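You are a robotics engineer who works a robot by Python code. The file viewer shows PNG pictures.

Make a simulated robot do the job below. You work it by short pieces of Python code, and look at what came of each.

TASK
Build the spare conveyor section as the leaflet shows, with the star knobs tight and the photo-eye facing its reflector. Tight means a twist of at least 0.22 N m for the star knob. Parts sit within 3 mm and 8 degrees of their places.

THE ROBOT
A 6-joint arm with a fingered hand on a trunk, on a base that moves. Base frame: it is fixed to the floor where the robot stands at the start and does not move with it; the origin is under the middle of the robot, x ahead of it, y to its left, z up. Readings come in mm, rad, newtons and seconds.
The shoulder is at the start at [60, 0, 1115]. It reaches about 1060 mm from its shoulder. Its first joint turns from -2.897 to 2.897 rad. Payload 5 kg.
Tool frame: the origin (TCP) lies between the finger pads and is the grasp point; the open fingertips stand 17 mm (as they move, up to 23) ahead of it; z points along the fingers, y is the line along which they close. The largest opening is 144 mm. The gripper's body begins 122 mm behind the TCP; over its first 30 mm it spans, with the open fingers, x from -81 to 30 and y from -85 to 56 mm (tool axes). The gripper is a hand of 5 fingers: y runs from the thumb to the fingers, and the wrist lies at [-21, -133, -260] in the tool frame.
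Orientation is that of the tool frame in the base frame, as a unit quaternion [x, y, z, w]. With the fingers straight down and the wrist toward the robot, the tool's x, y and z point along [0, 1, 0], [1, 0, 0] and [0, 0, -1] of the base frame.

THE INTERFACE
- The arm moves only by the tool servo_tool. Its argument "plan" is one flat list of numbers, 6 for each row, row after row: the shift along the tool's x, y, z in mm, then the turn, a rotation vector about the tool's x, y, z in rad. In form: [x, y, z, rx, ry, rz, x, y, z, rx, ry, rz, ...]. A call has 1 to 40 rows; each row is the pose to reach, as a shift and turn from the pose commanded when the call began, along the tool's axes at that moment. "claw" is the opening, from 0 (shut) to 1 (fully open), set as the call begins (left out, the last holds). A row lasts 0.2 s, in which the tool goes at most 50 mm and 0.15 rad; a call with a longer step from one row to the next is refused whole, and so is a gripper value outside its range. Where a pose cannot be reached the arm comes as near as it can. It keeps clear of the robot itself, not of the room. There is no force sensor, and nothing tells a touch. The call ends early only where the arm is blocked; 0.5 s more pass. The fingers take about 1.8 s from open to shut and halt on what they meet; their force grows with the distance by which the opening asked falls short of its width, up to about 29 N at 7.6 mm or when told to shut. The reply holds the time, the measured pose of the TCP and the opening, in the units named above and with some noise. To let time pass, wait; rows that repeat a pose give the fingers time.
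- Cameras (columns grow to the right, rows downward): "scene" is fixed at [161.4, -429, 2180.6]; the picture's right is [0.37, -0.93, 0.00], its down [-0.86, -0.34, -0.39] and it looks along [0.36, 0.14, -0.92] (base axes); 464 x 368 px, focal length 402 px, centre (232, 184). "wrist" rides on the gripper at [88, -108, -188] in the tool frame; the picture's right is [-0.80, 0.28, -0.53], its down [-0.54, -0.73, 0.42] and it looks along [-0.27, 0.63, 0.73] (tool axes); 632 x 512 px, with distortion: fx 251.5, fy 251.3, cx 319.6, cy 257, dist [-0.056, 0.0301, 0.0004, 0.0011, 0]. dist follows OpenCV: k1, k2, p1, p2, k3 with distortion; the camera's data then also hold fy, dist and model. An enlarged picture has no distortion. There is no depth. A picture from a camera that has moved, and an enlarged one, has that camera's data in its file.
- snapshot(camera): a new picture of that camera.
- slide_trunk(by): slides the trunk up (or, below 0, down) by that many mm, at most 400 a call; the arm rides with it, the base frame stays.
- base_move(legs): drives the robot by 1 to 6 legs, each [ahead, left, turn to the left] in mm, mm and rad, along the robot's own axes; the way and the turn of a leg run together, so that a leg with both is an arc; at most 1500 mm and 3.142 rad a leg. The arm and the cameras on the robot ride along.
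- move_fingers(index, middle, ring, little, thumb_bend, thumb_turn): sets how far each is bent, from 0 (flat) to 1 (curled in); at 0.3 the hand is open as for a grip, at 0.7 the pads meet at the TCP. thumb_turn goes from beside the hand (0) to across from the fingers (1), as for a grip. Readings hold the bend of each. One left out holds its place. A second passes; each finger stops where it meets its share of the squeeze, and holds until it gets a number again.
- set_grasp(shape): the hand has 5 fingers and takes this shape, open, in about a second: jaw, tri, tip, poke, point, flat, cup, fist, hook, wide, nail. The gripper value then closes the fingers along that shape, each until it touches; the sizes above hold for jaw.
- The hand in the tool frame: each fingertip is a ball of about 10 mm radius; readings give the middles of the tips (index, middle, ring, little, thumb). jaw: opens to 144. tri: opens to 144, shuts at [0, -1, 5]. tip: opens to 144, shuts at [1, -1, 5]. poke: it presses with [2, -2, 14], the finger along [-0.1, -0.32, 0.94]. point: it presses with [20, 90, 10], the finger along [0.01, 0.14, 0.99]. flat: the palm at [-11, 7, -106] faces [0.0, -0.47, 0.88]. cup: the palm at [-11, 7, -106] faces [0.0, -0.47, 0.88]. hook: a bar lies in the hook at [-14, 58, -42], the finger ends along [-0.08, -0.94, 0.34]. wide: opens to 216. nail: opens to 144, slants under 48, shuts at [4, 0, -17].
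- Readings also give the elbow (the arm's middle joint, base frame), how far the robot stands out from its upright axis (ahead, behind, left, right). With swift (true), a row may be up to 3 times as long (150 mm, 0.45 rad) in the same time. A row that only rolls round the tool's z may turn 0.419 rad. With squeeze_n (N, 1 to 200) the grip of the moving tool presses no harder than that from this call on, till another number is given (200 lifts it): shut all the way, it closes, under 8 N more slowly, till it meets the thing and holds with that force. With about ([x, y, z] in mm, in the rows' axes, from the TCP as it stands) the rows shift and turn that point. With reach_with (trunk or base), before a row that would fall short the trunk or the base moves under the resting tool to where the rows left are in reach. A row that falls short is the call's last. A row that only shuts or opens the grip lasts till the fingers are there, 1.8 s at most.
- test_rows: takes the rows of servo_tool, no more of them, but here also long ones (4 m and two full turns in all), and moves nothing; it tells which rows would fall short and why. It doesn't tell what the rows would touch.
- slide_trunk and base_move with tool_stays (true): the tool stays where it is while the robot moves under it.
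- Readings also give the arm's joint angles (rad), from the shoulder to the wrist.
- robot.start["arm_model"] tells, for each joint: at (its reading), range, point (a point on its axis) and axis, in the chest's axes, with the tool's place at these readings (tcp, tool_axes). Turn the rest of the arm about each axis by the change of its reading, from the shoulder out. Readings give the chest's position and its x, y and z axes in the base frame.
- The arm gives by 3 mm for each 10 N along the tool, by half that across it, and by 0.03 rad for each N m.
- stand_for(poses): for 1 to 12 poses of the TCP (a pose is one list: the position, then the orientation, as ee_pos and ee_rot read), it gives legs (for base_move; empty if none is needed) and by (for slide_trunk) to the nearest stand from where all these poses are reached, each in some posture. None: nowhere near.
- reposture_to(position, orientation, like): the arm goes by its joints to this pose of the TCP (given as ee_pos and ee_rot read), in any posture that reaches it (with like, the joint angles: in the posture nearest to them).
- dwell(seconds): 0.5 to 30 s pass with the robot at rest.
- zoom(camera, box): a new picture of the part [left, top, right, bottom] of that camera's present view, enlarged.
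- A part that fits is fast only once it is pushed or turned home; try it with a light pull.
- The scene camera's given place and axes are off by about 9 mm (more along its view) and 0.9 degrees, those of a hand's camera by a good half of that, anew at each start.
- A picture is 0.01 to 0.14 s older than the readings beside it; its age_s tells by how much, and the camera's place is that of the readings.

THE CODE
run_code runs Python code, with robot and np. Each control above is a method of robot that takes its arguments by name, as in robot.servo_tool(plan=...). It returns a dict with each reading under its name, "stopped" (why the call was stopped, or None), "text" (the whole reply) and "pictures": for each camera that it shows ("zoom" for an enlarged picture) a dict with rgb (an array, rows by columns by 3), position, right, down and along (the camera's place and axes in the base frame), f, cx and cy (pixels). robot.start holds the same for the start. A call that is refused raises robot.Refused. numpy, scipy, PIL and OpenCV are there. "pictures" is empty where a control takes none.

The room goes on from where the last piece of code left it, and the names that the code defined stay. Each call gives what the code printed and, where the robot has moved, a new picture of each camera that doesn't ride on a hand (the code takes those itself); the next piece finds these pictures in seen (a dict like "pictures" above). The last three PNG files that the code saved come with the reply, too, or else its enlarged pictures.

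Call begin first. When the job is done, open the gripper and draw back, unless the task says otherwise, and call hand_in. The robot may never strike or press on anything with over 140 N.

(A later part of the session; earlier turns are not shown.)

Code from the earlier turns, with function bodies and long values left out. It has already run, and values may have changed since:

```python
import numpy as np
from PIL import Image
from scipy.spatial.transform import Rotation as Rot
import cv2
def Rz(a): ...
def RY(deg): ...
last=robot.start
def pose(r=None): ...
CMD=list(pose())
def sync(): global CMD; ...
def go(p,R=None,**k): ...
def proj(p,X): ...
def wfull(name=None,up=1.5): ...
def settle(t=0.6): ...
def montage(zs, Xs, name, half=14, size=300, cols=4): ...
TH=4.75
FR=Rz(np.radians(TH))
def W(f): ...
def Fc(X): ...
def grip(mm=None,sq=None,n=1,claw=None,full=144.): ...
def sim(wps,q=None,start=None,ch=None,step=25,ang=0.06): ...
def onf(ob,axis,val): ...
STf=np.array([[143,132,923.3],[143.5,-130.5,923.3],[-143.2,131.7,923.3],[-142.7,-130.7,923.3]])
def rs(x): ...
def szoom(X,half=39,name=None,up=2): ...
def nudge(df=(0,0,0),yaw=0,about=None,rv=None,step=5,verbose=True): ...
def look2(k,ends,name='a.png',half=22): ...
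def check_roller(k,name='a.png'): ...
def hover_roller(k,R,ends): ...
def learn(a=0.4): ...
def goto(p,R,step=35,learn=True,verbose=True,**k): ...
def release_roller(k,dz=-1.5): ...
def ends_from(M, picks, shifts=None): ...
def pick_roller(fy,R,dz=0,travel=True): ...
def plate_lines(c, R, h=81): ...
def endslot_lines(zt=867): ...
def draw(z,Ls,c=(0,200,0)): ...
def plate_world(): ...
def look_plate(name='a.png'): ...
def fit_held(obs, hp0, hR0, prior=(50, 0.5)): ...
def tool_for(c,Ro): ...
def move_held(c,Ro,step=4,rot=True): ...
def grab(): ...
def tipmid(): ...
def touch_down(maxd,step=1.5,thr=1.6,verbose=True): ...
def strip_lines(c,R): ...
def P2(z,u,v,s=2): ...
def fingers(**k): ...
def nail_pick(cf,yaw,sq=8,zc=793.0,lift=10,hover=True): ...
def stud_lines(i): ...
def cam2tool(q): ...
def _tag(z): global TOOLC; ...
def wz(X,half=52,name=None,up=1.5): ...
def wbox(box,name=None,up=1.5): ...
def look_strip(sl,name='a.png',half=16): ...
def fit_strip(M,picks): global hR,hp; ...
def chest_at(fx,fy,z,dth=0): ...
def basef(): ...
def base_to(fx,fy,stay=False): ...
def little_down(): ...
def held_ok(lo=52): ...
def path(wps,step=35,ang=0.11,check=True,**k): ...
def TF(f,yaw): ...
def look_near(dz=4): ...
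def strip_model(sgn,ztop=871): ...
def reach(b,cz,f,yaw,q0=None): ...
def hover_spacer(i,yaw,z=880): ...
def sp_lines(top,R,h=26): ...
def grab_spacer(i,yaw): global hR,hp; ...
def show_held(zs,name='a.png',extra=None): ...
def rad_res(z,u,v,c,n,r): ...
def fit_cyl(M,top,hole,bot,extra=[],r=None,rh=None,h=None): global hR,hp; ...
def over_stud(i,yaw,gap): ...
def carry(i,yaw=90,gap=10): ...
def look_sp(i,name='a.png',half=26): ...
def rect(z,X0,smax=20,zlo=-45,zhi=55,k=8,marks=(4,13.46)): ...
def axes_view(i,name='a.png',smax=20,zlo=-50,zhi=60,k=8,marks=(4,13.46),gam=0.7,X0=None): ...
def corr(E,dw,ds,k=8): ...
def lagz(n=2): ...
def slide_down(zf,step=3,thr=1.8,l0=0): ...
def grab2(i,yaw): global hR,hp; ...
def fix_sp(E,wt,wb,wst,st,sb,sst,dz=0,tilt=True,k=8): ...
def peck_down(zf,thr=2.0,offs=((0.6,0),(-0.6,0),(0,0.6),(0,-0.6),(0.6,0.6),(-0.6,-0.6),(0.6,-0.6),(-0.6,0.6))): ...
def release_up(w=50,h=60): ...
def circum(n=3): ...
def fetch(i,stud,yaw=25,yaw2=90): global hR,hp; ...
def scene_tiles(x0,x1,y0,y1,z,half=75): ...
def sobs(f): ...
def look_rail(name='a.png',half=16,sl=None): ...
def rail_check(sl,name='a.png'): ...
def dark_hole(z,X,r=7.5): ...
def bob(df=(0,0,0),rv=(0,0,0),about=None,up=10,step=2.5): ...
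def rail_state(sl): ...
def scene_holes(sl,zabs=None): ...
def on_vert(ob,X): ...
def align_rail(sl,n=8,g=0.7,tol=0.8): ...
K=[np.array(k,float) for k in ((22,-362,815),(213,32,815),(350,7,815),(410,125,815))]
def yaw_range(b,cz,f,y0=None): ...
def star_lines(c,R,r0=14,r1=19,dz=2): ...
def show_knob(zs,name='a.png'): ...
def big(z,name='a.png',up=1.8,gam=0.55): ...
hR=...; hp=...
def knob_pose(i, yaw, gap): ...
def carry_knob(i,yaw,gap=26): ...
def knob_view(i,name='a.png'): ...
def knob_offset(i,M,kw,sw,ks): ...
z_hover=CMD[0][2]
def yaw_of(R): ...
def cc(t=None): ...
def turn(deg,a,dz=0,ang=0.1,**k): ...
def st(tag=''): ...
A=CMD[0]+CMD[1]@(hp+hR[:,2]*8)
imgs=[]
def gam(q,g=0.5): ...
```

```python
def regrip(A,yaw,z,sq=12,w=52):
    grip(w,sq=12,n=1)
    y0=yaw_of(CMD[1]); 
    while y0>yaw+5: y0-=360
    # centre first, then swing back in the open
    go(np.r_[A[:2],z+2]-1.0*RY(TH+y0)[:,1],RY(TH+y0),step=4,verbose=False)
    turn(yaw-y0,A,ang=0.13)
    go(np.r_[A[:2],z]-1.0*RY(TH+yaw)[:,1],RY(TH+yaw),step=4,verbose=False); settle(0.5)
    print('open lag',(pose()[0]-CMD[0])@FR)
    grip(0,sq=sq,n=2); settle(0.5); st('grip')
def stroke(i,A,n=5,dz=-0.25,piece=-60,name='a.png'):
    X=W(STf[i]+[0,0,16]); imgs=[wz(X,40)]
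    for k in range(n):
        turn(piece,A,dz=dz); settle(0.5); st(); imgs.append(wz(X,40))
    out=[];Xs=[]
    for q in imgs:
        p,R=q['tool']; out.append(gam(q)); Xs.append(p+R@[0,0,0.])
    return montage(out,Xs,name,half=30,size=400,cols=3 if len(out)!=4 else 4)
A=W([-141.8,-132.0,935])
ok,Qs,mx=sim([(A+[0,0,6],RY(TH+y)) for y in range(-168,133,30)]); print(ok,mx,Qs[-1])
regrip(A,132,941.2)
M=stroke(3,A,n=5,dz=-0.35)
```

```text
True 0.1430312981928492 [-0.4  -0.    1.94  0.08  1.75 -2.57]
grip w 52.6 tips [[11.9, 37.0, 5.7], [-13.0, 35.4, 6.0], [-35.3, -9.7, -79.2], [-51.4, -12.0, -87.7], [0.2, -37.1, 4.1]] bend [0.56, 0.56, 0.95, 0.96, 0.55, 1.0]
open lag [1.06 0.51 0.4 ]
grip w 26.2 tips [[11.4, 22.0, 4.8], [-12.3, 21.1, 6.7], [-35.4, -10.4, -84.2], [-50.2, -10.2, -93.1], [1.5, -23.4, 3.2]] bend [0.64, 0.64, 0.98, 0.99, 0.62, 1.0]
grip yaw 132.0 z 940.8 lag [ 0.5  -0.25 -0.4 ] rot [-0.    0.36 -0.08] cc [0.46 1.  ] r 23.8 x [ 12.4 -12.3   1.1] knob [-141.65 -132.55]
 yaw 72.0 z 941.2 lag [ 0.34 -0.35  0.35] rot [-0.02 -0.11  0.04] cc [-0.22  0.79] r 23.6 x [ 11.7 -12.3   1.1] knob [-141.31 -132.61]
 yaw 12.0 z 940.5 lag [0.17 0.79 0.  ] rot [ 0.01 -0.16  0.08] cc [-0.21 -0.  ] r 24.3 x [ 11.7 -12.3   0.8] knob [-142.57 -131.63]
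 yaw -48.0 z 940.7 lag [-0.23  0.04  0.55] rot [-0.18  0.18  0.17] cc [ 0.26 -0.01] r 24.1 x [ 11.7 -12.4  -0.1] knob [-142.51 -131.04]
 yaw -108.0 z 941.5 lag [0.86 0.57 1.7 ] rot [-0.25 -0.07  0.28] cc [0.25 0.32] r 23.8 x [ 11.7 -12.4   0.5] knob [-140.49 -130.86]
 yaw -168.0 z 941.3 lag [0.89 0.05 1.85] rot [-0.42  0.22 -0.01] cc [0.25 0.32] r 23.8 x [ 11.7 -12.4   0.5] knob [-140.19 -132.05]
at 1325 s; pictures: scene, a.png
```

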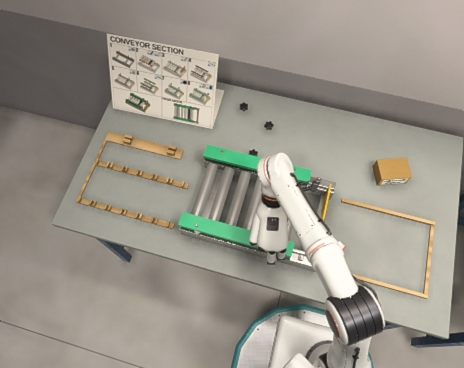

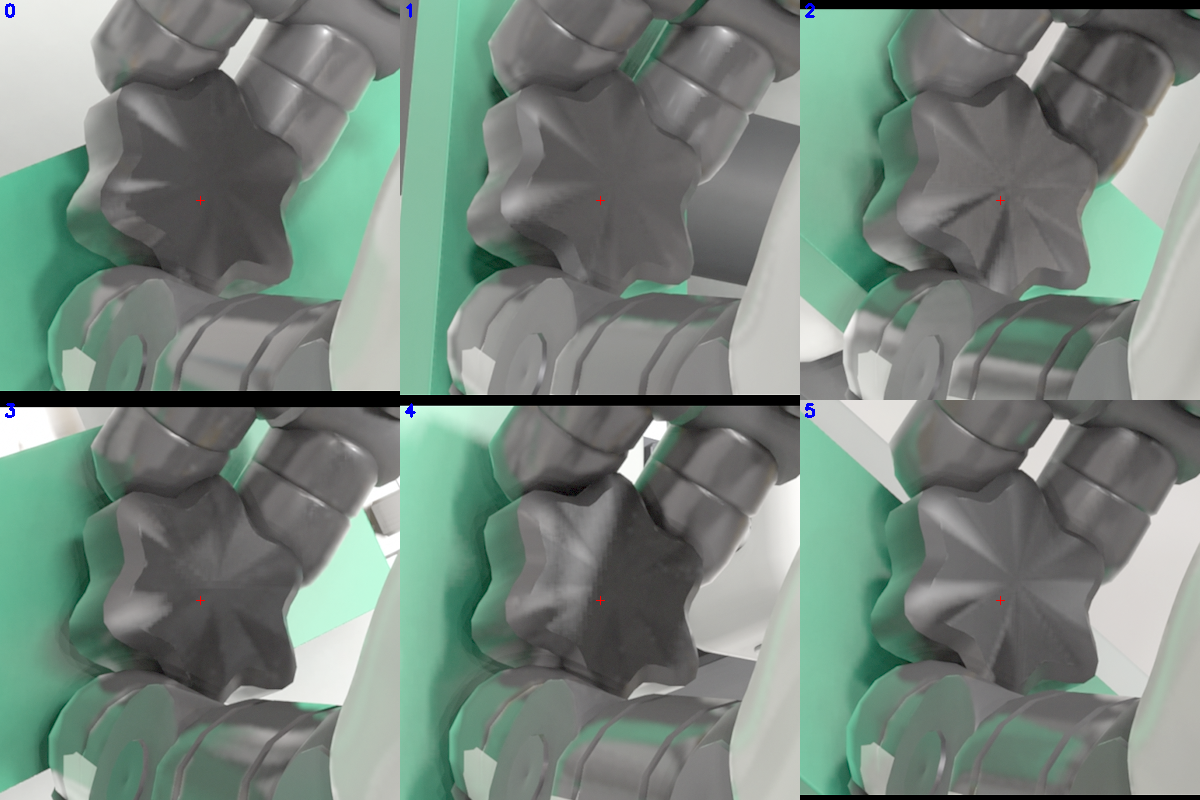

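```python
regrip(A,132,940.0)
M=stroke(3,A,n=6,dz=-0.17,piece=-50)
```

```text
grip w 53.5 tips [[12.5, 36.2, 6.3], [-12.6, 36.3, 6.3], [-34.7, -8.7, -80.4], [-52.0, -11.8, -88.0], [0.0, -37.2, 3.6]] bend [0.56, 0.55, 0.96, 0.96, 0.54, 1.0]
open lag [ 1.29 -0.31 -0.3 ]
grip w 24.1 tips [[11.7, 22.0, 5.8], [-11.6, 22.1, 6.6], [-34.7, -8.1, -89.3], [-51.1, -9.5, -96.5], [-0.1, -21.8, 4.0]] bend [0.63, 0.63, 1.0, 1.0, 0.63, 1.0]
grip yaw 132.0 z 939.5 lag [ 0.81 -0.07 -0.5 ] rot [-0.11 -0.04  0.17] cc [-0.04  1.67] r 23.5 x [ 11.7 -11.6  -0.1] knob [-141.41 -131.55]
 yaw 82.0 z 940.6 lag [-0.49 -1.06  0.77] rot [-0.13 -0.1   0.04] cc [-1.73  0.77] r 24.3 x [ 12.8 -12.5   1.1] knob [-140.61 -133.52]
 yaw 32.0 z 940.5 lag [-0.71 -0.64  0.84] rot [ 0.2  -0.12 -0.09] cc [-1.73  0.77] r 24.3 x [ 12.8 -12.5   1.1] knob [-141.79 -134.22]
 yaw -18.0 z 940.3 lag [0.52 0.04 0.81] rot [-0.19 -0.13  0.01] cc [-2.44  1.02] r 23.8 x [ 12.7 -12.5  -0.4] knob [-142.01 -134.29]
 yaw -68.0 z 940.0 lag [0.45 1.89 0.68] rot [-0.57 -0.09  0.32] cc [-1.4  0.7] r 23.4 x [ 12.7 -12.9  -0.4] knob [-142.75 -130.36]
 yaw -118.0 z 939.3 lag [ 1.63 -0.35  0.15] rot [-0.39 -0.12 -0.07] cc [-2.57  1.06] r 23.9 x [ 12.7 -14.2  -0.4] knob [-142.47 -131.19]
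 yaw -168.0 z 939.2 lag [1.39 0.01 0.22] rot [-0.02  0.32 -0.08] cc [-1.62  0.37] r 23.8 x [ 12.7 -12.    1. ] knob [-140.13 -130.28]
at 1356 s; pictures: scene, a.png
```

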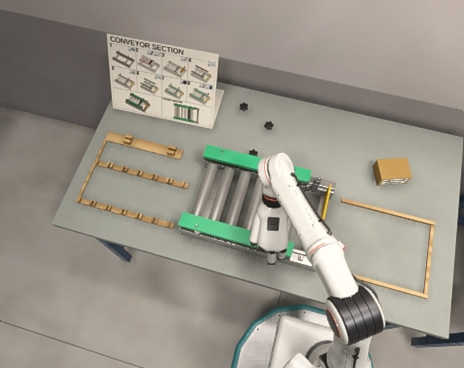

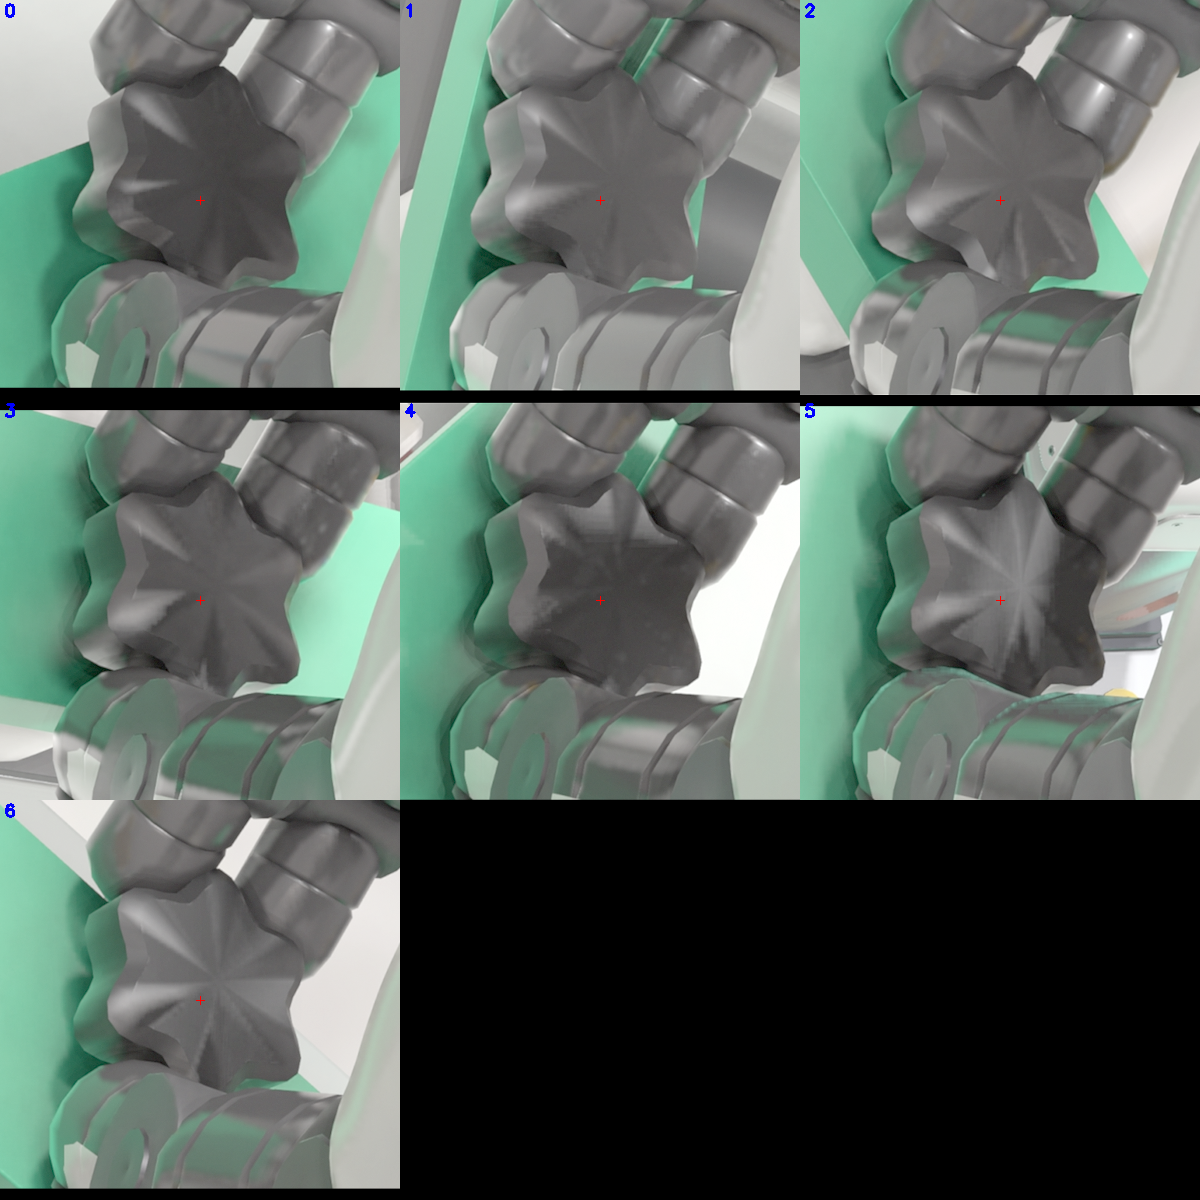

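```python
def star_r(a): return 14.5+4.4*np.abs(np.cos(3*a))**1.5
def star_fit(z,zt=0.0,c0=(0,0),rng=4.5,dbg=None,world=None):
    p,R=z['tool'] if world is None else world; k=5; n=int(30*k); g=(np.arange(2*n)+0.5)/k-30
    G=np.stack(np.broadcast_arrays(g[None,:],g[:,None],zt),-1).reshape(-1,3)
    uv=(proj(z,p+G@R.T)-0.5).reshape(2*n,2*n,2).astype(np.float32)
    im=cv2.remap(np.sqrt(z['rgb'].astype(np.float32)),uv[...,0],uv[...,1],cv2.INTER_LINEAR,borderMode=cv2.BORDER_REPLICATE); im=cv2.GaussianBlur(im,(0,0),1.0)
    gx=np.stack([cv2.Sobel(im[...,c],cv2.CV_32F,1,0) for c in range(3)],-1); gy=np.stack([cv2.Sobel(im[...,c],cv2.CV_32F,0,1) for c in range(3)],-1)
    a=np.radians(np.arange(0,360,3.)); best=(-1,)
    sh=np.arange(-rng,rng+0.01,0.4); CX,CY=np.meshgrid(sh+c0[0],sh+c0[1]); CX=CX.ravel();CY=CY.ravel()
    for ph in np.arange(-30,30,1.):
        r=star_r(a); P=np.c_[r*np.cos(a+np.radians(90+ph)),r*np.sin(a+np.radians(90+ph))]; T=np.roll(P,-1,0)-np.roll(P,1,0); N=np.c_[T[:,1],-T[:,0]]/np.linalg.norm(T,axis=1)[:,None]
        ix=((P[None,:,0]+CX[:,None]+30)*k).astype(int); iy=((P[None,:,1]+CY[:,None]+30)*k).astype(int)
        d=np.abs(gx[iy,ix]*N[None,:,0,None]+gy[iy,ix]*N[None,:,1,None]).max(-1); t=np.abs(-gx[iy,ix]*N[None,:,1,None]+gy[iy,ix]*N[None,:,0,None]).max(-1)
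        s=np.clip(d-t,0,1.5).mean(1); j=s.argmax()
        if s[j]>best[0]: best=(s[j],ph,CX[j],CY[j],P+[CX[j],CY[j]])
    if dbg is not None:
        o=(im*16).clip(0,255).astype(np.uint8).copy(); cv2.polylines(o,[((best[4]+30)*k).astype(np.int32)],True,(255,0,0),1); dbg.append(o)
    return best[:4]
dbg=[]
for m in M[0]:
    q=dict(m[0]); q['rgb']=(255*(q['rgb']/255.)**2).astype(np.uint8); print(np.round(star_fit(q,-1.5,dbg=dbg),2))
Image.fromarray(np.hstack(dbg[:5])).save('a.png')
```

```text
[  1.11 -13.    -0.1    2.7 ]
[  0.96 -12.     0.3    2.3 ]
[  1.08 -13.     0.3    2.7 ]
[  1.17 -15.    -0.1    1.5 ]
[  1.17 -14.    -0.5    1.5 ]
[  1.18 -15.    -0.9    1.5 ]
[  1.26 -14.    -0.1    2.3 ]
at 1356 s; pictures: a.png
```

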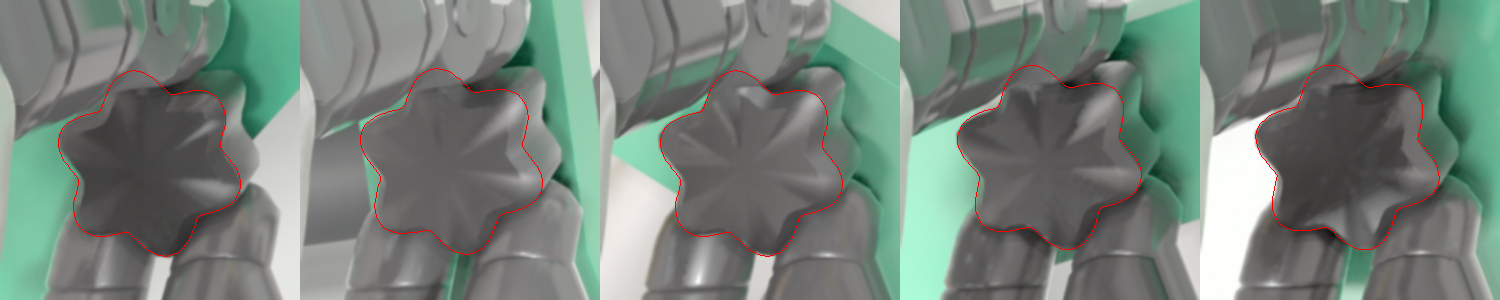

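```python
def phase():
    p,R=pose(); z=wz(p+R@[0,0,-2.],40); return star_fit(z,-1.0),z
def wrap60(d): return (d+30)%60-30
def run_down(A,yend,piece=25,pitch=1.25,lim=7):
    (s,ph0,cx,cy),z=phase(); print('phase',ph0,'score %.2f'%s,round(cx,1),round(cy,1)); tot=0; prev=ph0; slip=0; y=YAW[0]
    while y>yend+0.5:
        d=min(piece,y-yend); turn(-d,A,dz=-pitch*d/360); settle(0.5); y-=d; YAW[0]=y; tot+=d
        (s,ph,cx,cy),z=phase(); slip+=wrap60(ph-prev); prev=ph; p,R=pose()
        print('y%.0f sl%.0f lz%.1f rz%.2f;'%(y,slip,(p-CMD[0])[2],np.degrees(Rot.from_matrix(R@CMD[1].T).as_rotvec()[2])),end=' ')
        if abs(slip)>lim: print('\nSLIP after',tot); st(); return True,z
    print(); st(); return False,z
YAW=[-168]
def regrip(A,yaw,z,sq=12,w=52):
    grip(w,sq=12,n=1); y0=YAW[0]
    go(np.r_[A[:2],z+2]-1.0*RY(TH+y0)[:,1],RY(TH+y0),step=4,verbose=False)
    if abs(yaw-y0)>0.1: turn(yaw-y0,A,ang=0.13)
    YAW[0]=yaw
    go(np.r_[A[:2],z]-1.0*RY(TH+yaw)[:,1],RY(TH+yaw),step=4,verbose=False); settle(0.5)
    grip(0,sq=sq,n=2); settle(0.5); st('grip')
zg=939.2
for k in range(3):
    regrip(A,132,zg); hit,z=run_down(A,-168); zg-=1.0
    if hit: break
big(z,'a.png',1.3)
```

```text
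grip w 51.9 tips [[11.5, 36.2, 6.3], [-11.4, 35.9, 5.0], [-35.7, -10.1, -79.2], [-50.6, -10.9, -89.3], [0.8, -36.2, 3.5]] bend [0.55, 0.56, 0.95, 0.97, 0.55, 1.0]
grip w 24.9 tips [[11.8, 22.0, 5.0], [-13.3, 21.3, 5.7], [-34.6, -9.4, -88.2], [-51.3, -9.9, -95.2], [0.8, -22.9, 4.5]] bend [0.64, 0.63, 0.99, 1.0, 0.63, 1.0]
grip yaw 132.0 z 938.9 lag [ 1.13  1.31 -0.3 ] rot [-0.22 -0.07 -0.34] cc [-0.51  1.22] r 24.2 x [ 11.8 -12.3   0.8] knob [-140.43 -130.19]
phase -14.0 score 1.14 0.3 2.7
y107 sl0 lz0.3 rz0.15; y82 sl-1 lz0.7 rz0.04; y57 sl0 lz-0.6 rz0.01; y32 sl-1 lz-0.4 rz-0.24; y7 sl-1 lz0.3 rz0.11; y-18 sl-3 lz0.4 rz-0.15; y-43 sl-1 lz0.2 rz-0.05; y-68 sl-2 lz0.4 rz-0.04; y-93 sl-4 lz-0.6 rz-0.03; y-118 sl-2 lz0.2 rz0.07; y-143 sl-3 lz0.8 rz-0.16; y-168 sl-2 lz0.5 rz-0.17; 
 yaw -168.0 z 938.7 lag [ 0.98 -0.16  0.54] rot [-0.35  0.46 -0.17] cc [-0.83  0.94] r 24.4 x [ 13.2 -12.8   0.8] knob [-140.94 -131.33]
grip w 53.8 tips [[12.3, 35.9, 4.9], [-12.1, 35.8, 5.4], [-35.2, -9.4, -78.8], [-50.9, -11.5, -88.2], [0.8, -36.8, 4.2]] bend [0.56, 0.56, 0.95, 0.96, 0.55, 1.0]
grip w 25.8 tips [[11.3, 22.8, 5.8], [-11.9, 23.6, 5.5], [-34.7, -9.1, -87.1], [-52.0, -9.2, -96.3], [0.2, -21.6, 3.5]] bend [0.63, 0.63, 0.99, 1.0, 0.63, 1.0]
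grip yaw 132.0 z 939.1 lag [1.53 0.07 0.9 ] rot [-0.18  0.18  0.13] cc [-1.63  2.22] r 23.9 x [ 11.9 -13.4   0.2] knob [-139.88 -129.94]
phase -16.0 score 1.19 -0.5 3.1
y107 sl0 lz0.5 rz0.15; y82 sl-1 lz-0.7 rz0.27; y57 sl-1 lz0.3 rz0.01; y32 sl-1 lz0.4 rz-0.09; y7 sl-3 lz0.1 rz0.18; y-18 sl-2 lz0.8 rz0.34; y-43 sl-1 lz0.8 rz0.35; y-68 sl-4 lz-1.3 rz0.07; y-93 sl-4 lz0.6 rz-0.03; y-118 sl-1 lz0.3 rz0.07; y-143 sl-2 lz-1.0 rz0.09; y-168 sl-3 lz-0.7 rz0.34; 
 yaw -168.0 z 936.5 lag [ 1.85 -0.53 -0.66] rot [-0.18  0.31  0.34] cc [-1.53  1.63] r 24.1 x [ 12.2 -12.6  -0.3] knob [-140.9  -131.18]
grip w 52.5 tips [[13.5, 36.1, 6.0], [-13.3, 35.5, 5.0], [-34.6, -9.8, -79.0], [-51.3, -11.7, -87.7], [-1.0, -36.3, 3.9]] bend [0.56, 0.56, 0.95, 0.96, 0.55, 1.0]
grip w 21.7 tips [[12.0, 19.3, 6.2], [-12.0, 21.7, 5.7], [-35.5, -9.3, -90.0], [-51.1, -8.8, -96.6], [-0.6, -20.1, 3.5]] bend [0.65, 0.64, 1.0, 1.0, 0.64, 1.0]
grip yaw 132.0 z 935.8 lag [ 1.   -0.19 -1.4 ] rot [-0.    0.   -0.08] cc [-0.97  2.25] r 22.4 x [ 13.5 -12.   -0.6] knob [-140.91 -130.61]
phase -18.0 score 1.12 -0.5 2.7
y107 sl-1 lz-1.7 rz0.15; y82 sl-2 lz-1.2 rz0.27; y57 sl-4 lz-1.3 rz0.12; y32 sl-4 lz-1.6 rz0.02; y7 sl-9 lz-1.1 rz0.75; 
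SLIP after 125
 yaw 7.0 z 935.7 lag [ 0.58  1.87 -1.07] rot [-0.08 -0.08  0.75] cc [-2.8   1.44] r 23.1 x [ 12.4 -12.   -0.4] knob [-140.4  -132.83]
at 1457 s; pictures: scene, a.png
```

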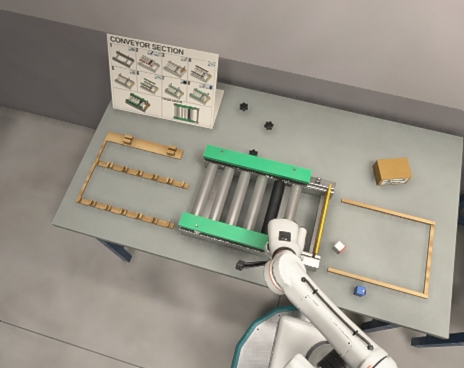

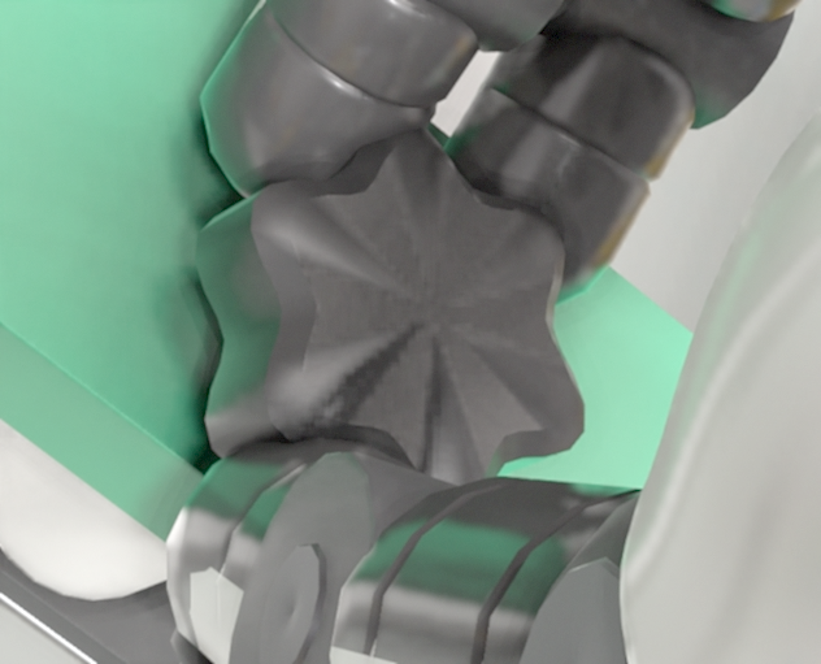

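```python
def tighten(A,n=4,d=6):
    (s,prev,cx,cy),z=phase(); slip=0; L=[]
    for k in range(n):
        turn(-d,A,ang=0.04); YAW[0]-=d; settle(0.5)
        (s,ph,cx,cy),z=phase(); dd=wrap60(ph-prev); slip+=dd; prev=ph; p,R=pose(); rz=np.degrees(Rot.from_matrix(R@CMD[1].T).as_rotvec()[2]); L.append(rz)
        print('y%.0f slip %.0f (knob turned %.0f) rz %.2f -> %.2f Nm'%(YAW[0],slip,d+dd,rz,np.radians(rz)/0.03),np.array(last['fingertips'])[[0,1,4],:2].ravel())
    return L,z
L,z=tighten(A,4,6); big(z,'a.png',1.3)
```

```text
y1 slip 0 (knob turned 6) rz 0.90 -> 0.52 Nm [ 13.2  17.8 -12.   22.6   0.  -21.9]
y-5 slip -1 (knob turned 5) rz 0.41 -> 0.24 Nm [ 13.2  17.8 -12.   22.6   0.  -21.9]
y-11 slip -2 (knob turned 5) rz 0.66 -> 0.38 Nm [ 13.2  17.8 -12.   22.6   0.  -21.9]
y-17 slip -2 (knob turned 6) rz 0.48 -> 0.28 Nm [ 13.2  17.8 -12.   22.6  -0.5 -22.5]
at 1462 s; pictures: scene, a.png
```

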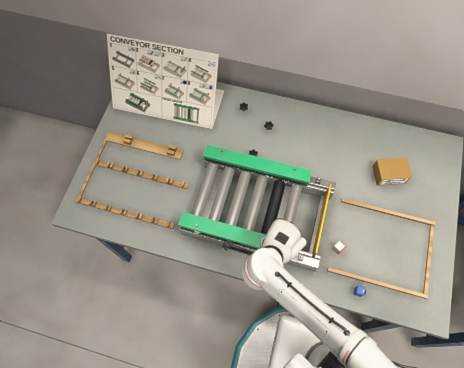

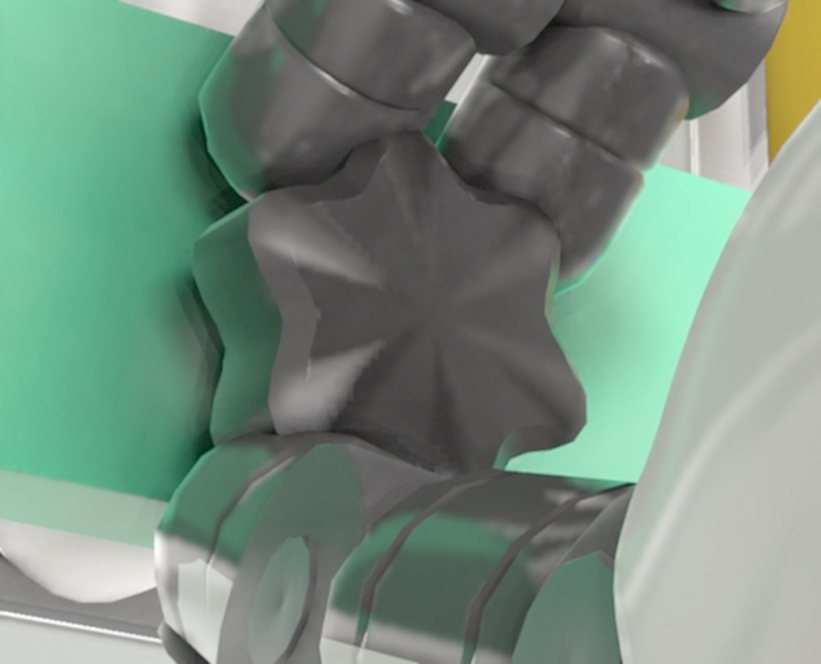

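```python
L,z=tighten(A,6,8); big(z,'a.png',1.3)
```

```text
y-25 slip -2 (knob turned 6) rz 0.78 -> 0.45 Nm [ 13.2  17.8 -12.   22.5  -0.5 -22.5]
y-33 slip -4 (knob turned 6) rz 0.77 -> 0.45 Nm [ 13.2  17.8 -11.8  22.3  -0.5 -22.5]
y-41 slip -7 (knob turned 5) rz 0.92 -> 0.53 Nm [ 12.4  17.1 -12.1  23.   -0.8 -21.9]
y-49 slip -8 (knob turned 7) rz 0.92 -> 0.53 Nm [ 12.4  17.1 -12.1  23.   -3.1 -22.1]
y-57 slip -13 (knob turned 3) rz 0.42 -> 0.25 Nm [ 11.6  20.5 -13.2  18.9  -0.7 -22.8]
y-65 slip -23 (knob turned -2) rz 0.52 -> 0.30 Nm [ 11.6  20.5 -13.2  18.9  -2.1 -22.7]
at 1472 s; pictures: scene, a.png
```

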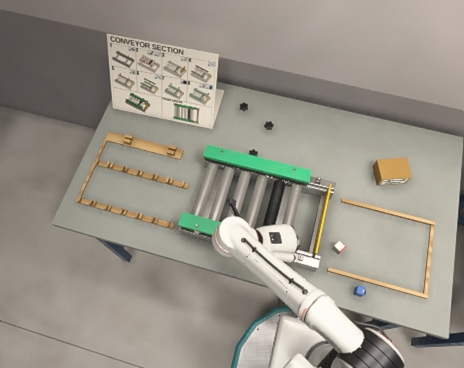

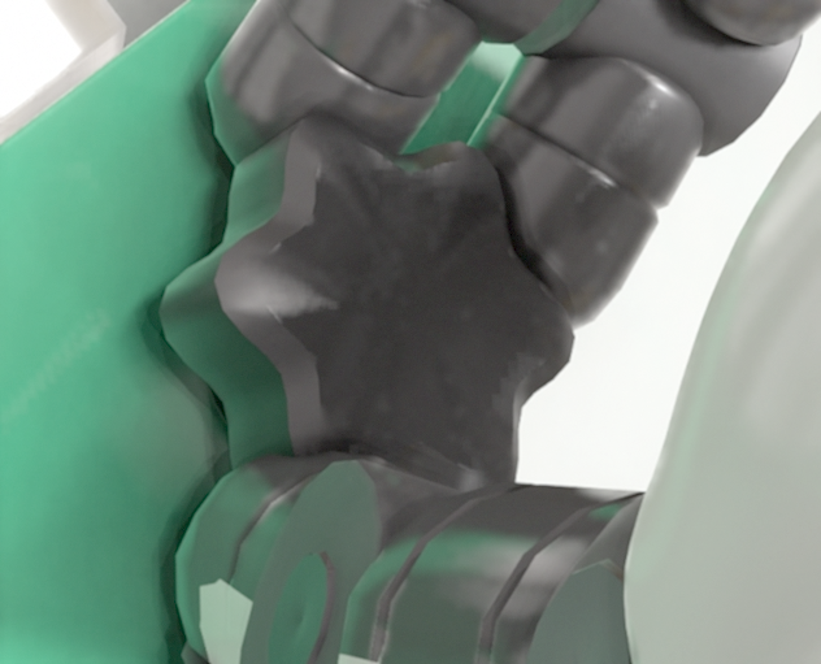

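```python
grip(54,sq=12,n=2); go(CMD[0]+[0,0,4],CMD[1],step=4,verbose=False)
turn(48,A); YAW[0]+=48; B=[]
for k in range(6):
    turn(-8,A,ang=0.04); YAW[0]-=8; settle(0.5); B.append(np.degrees(Rot.from_matrix(pose()[1]@CMD[1].T).as_rotvec()[2]))
print(np.round(B,2),np.mean(B))
go(CMD[0]+[0,0,50],CMD[1],step=15,verbose=False)
goto(W([-100,-40,1000]),RY(TH-40))
zk=wz(W(STf[3]+[0,0,5]),30); z=wfull('b.png'); big(zk,'a.png',1.3)
```

```text
grip w 54.6 tips [[11.4, 37.4, 6.0], [-11.2, 37.4, 5.8], [-35.6, -10.3, -79.3], [-53.3, -11.9, -87.6], [0.0, -39.0, 4.9]] bend [0.55, 0.55, 0.95, 0.96, 0.55, 1.0]
[ 0.14  0.26 -0.   -0.1   0.17 -0.09] 0.06053501774657374
at [-99.4  -40.09 999.2 ] err [ 0.6  -0.09 -0.8 ] rot [-0.26  0.02  0.17] w 54.1 q [-1.07  0.09  1.69 -1.22  1.86  1.28]
at 1490 s; pictures: scene, b.png, a.png
```

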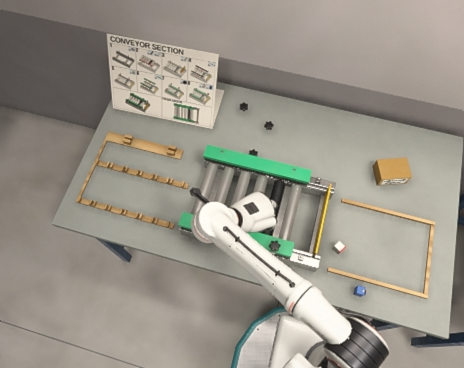

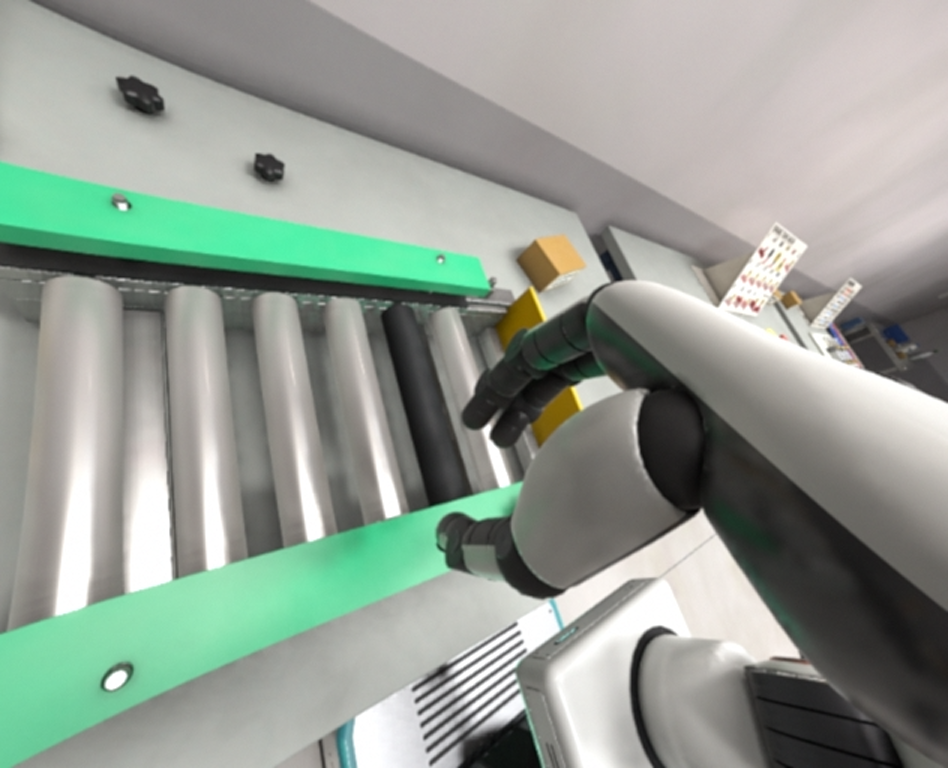

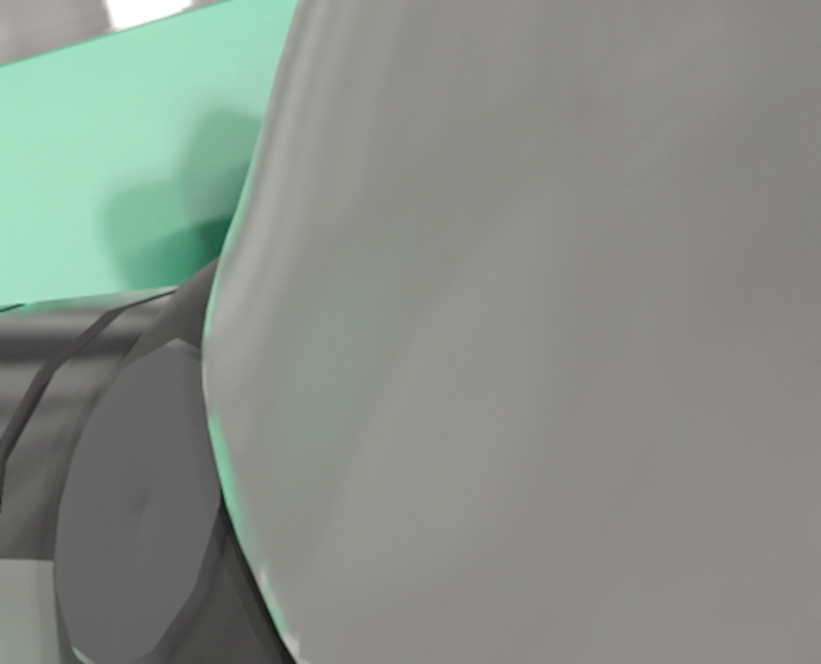

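```python
go(W([0,-300,1020]),RY(TH),verbose=False)
base_to(-497,-131); sync()
for j,ys in ((1,(80,90,100)),(2,(0,30,60)),(3,(0,15,30))):
    print(j,[None if (q:=reach(basef(),958,[K[j][0],K[j][1],z],y)) is None else q.round(2).tolist() for y in ys for z in (821,985)])
def find_knob(j,yaw,zh=880,via=1000):
    f=K[j]; p0=pose()[0]; R=RY(TH+yaw)
    path([(np.r_[p0[:2],max(p0[2],via)],CMD[1]),(W([f[0],f[1],via]),R)],verbose=False)
    goto(W([f[0],f[1],zh]),R,step=20)
    c=W([f[0],f[1],821.5]); z=wz(c,45); dbg=[]
    s,ph,cx,cy=star_fit(z,0,rng=8,dbg=dbg,world=(c,R)); X=c+R@[cx,cy,0]; print('score',s,'phase',ph,'knob',Fc(X))
    Image.fromarray(dbg[0]).resize((600,600)).save('a.png'); K[j]=Fc(X); return X,ph
X,ph=find_knob(1,88,zh=885)
z=wfull('b.png')
```

```text
[135.9, -437.7, 0.098] None
t 1494.4 p [ 624.1 -297.2 1021.2] yaw 4.3 err [0. 0. 0.] [0. 0. 0.] w 54.1 q [-0.23 -0.39  2.1  -0.46  0.95  0.11] chest z 957.6 
base [-497.46 -123.31]
1 [[-0.01, 0.69, 1.29, 0.33, 1.34, -2.05], [-0.01, 0.61, 1.0, 0.12, 1.7, -1.95], [-0.01, 0.76, 1.16, 0.24, 1.51, -2.21], [-0.01, 0.71, 0.84, 0.03, 1.9, -2.15], [-0.02, 0.84, 1.02, 0.13, 1.7, -2.38], [-0.02, 0.84, 0.63, -0.1, 2.15, -2.37]]
2 [[-0.14, 0.73, 1.21, -0.35, 0.65, 0.12], [-0.14, 0.67, 0.91, -0.41, 1.08, -0.09], [-0.04, 0.8, 1.09, 0.22, 0.81, -0.93], [-0.04, 0.77, 0.74, -0.03, 1.24, -0.88], [0.02, 1.05, 0.66, 0.23, 1.35, -1.6], None]
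3 [[-0.29, 1.12, 0.53, -0.51, 1.03, 0.13], None, [-0.24, 1.12, 0.53, -0.26, 0.98, -0.27], None, None, None]
at [213.27  32.37 883.7 ] err [ 0.27  0.37 -1.3 ] rot [-0.12 -0.11 -0.  ] w 54.1 q [-0.01  0.69  1.11  0.19  1.6  -2.14]
score 1.014260286165345 phase 23.0 knob [212.96  30.8  821.5 ]
at 1501 s; pictures: scene, a.png, b.png
```

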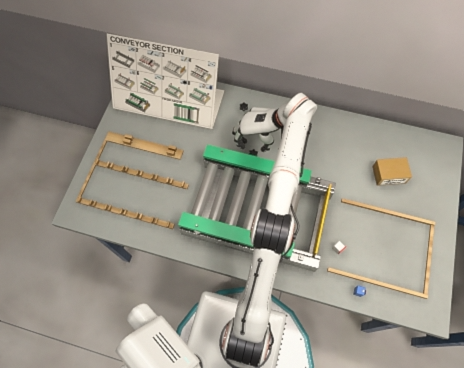

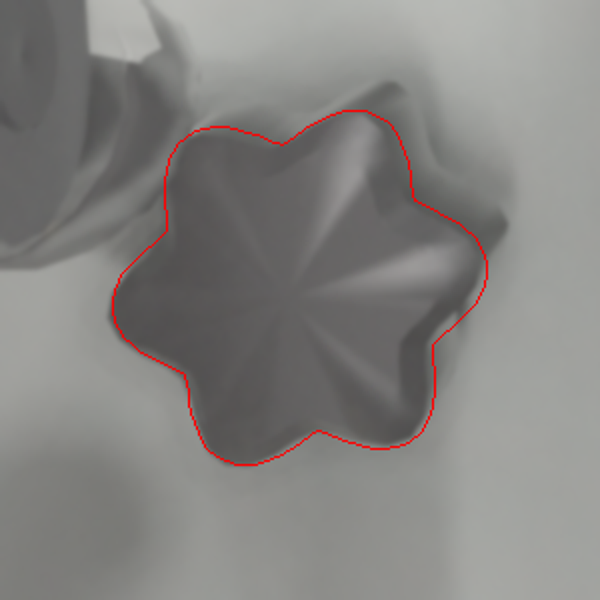

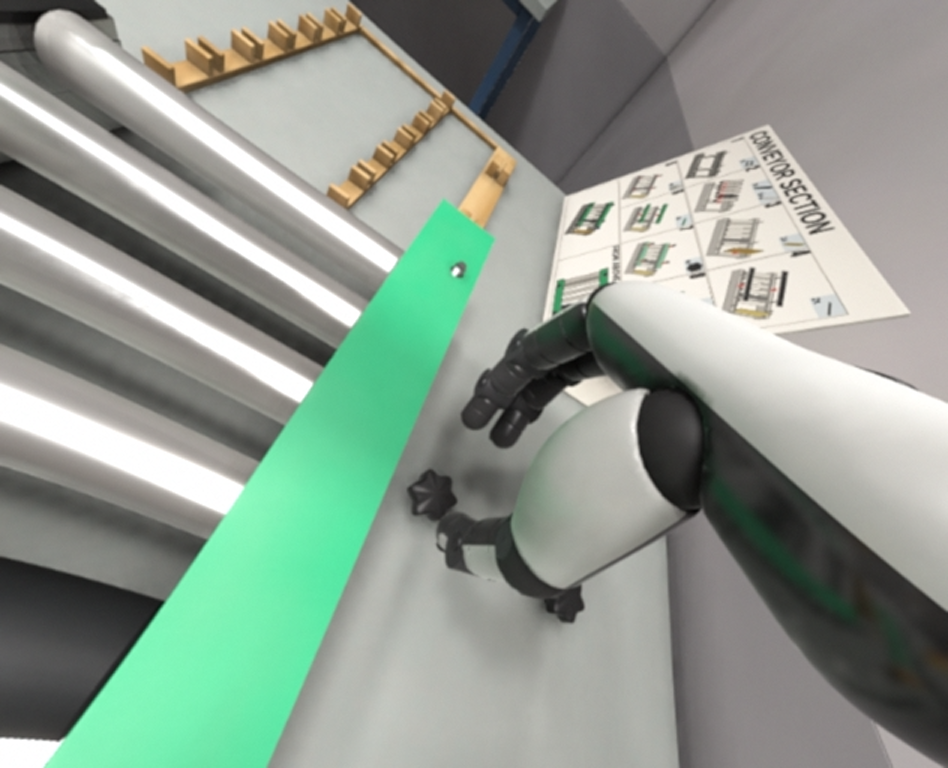

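```python
def pick_knob(X,yaw):
    global hp,hR
    R=RY(TH+yaw); grip(50,sq=12,n=1)
    goto(np.r_[X[:2],821.5]-1.0*R[:,1]+0.0*R[:,0],R,step=10,learn=False)
    z0=wz(X,32)
    grip(0,sq=12,n=3); settle(0.5)
    nudge([0,0,25],step=6); c,r=cc(); print('cc',c,r); hp=np.r_[c,-2.4]; hR=np.eye(3)
    z2=wz(plate_world()[0]-[0,0,2],32)
    big(z0,'a.png'); big(z2,'b.png'); return z0,z2,R
z0,z2,Rk=pick_knob(X,88)
```

```text
grip w 50.7 tips [[12.8, 34.9, 5.7], [-11.2, 35.0, 4.4], [-35.6, -10.3, -79.3], [-51.4, -11.6, -88.1], [0.3, -36.7, 3.8]] bend [0.56, 0.56, 0.95, 0.96, 0.56, 1.0]
at [211.11  31.65 821.4 ] err [-1.82  1.85 -0.1 ] rot [-0.12 -0.11 -0.  ] w 50.4 q [-0.01  0.74  1.2   0.26  1.47 -2.18]
grip w 25.8 tips [[12.5, 19.4, 5.7], [-11.7, 21.1, 5.3], [-34.9, -9.3, -87.1], [-50.9, -9.6, -96.4], [1.5, -26.2, 4.2]] bend [0.65, 0.64, 0.99, 1.0, 0.62, 1.0]
moved [ 1.16 -1.7  26.  ] [0. 0. 0.] at [212.26  29.85 847.5 ] lag [-0.66  0.04  1.  ] w 24.4
cc [-1.12 -1.44] 24.898289253952516
at 1508 s; pictures: scene, a.png, b.png
```

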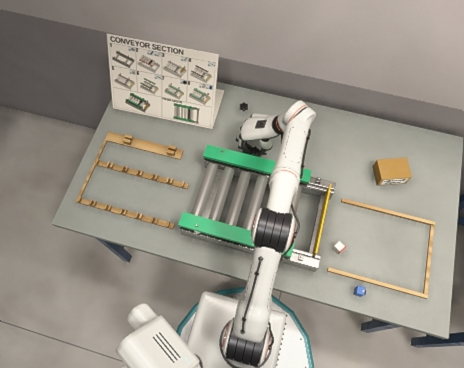

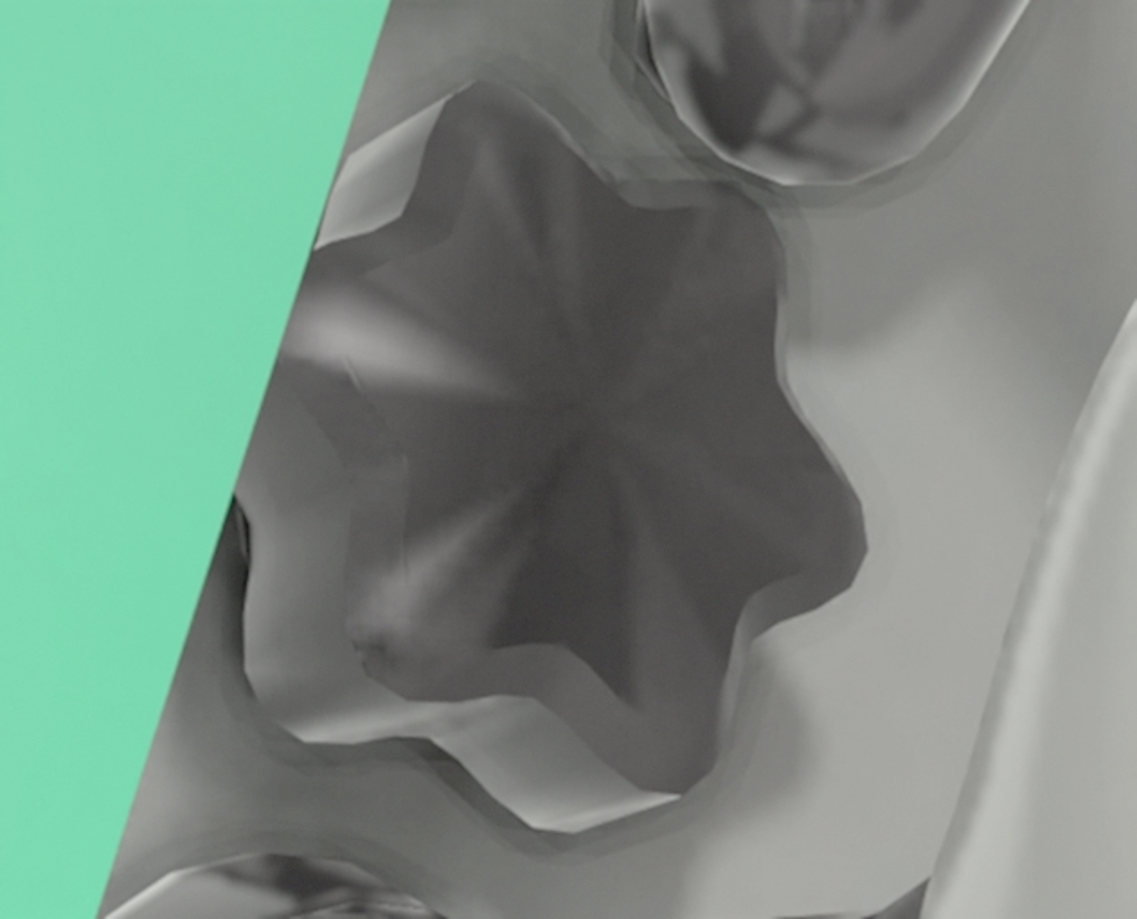

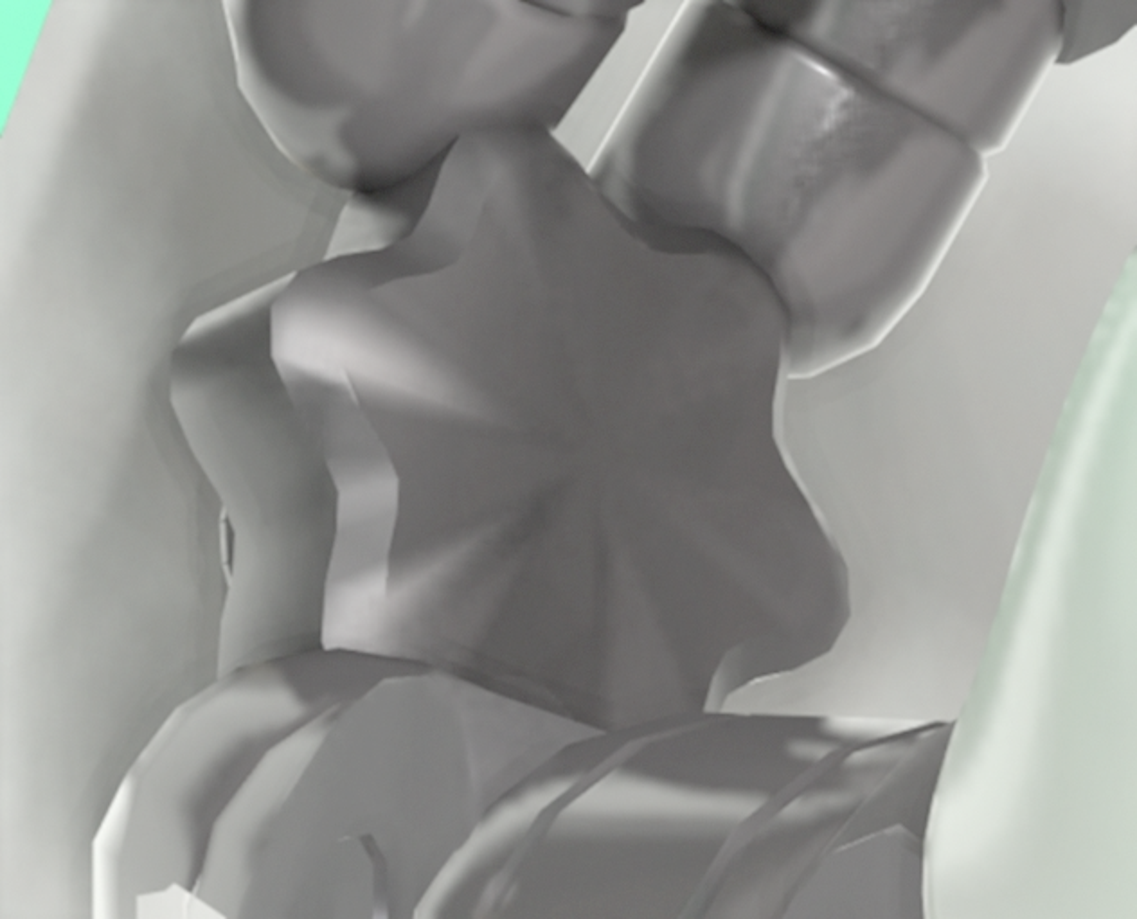

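```python
def fit_knob(z,feats,up=1.8):
    global hp,hR
    tab={'c':(0,0),'L':(18.8,2),'Lb':(18.6,12.5),'V':(14.55,2),'Vt':(12.3,0),'Vb':(14.4,12.5)}
    obs=[([tab[k][0]*np.cos(np.radians(a)),tab[k][0]*np.sin(np.radians(a)),tab[k][1]],(z,u/up,v/up)) for k,a,u,v in feats]
    hp,hR=fit_held(obs,hp,np.eye(3),prior=(2,2)); print('axis',hR[:,2],'tilt %.1f'%np.degrees(np.arccos(hR[2,2])))
fit_knob(z2,[('c',0,597,455),('L',0,271,330),('Lb',0,171,378),('V',30,412,235),('Vt',30,455,262),('V',-30,338,495),('Vt',-30,398,485),('Vt',150,773,435),('L',180,848,612),('Vt',210,735,648),('V',210,727,693)])
carry_knob(2,110,22)
M=knob_view(2)
```

```text
res [-0.21  0.16  0.14 -0.66 -0.12 -0.36 -0.37  0.26 -0.14  0.15  0.15  0.24  0.1   0.02  0.01 -0.12  0.06 -0.16 -0.09  0.15  0.43  0.05]
held [-1.83 -2.27 -2.14] [ 0.84  2.66 -5.37]
axis [ 0.05 -0.02  1.  ] tilt 2.8
at [-144.31  133.13  968.3 ] err [1.4  0.76 1.68] rot [ 0.18  0.31 -0.26] w 22.6 q [-0.33 -0.2   2.08  0.24  1.55 -2.24]
knob top [-142.94  130.99  969.59] bottom [-143.06  131.06  946.09]
at 1515 s; pictures: scene, a.png
```

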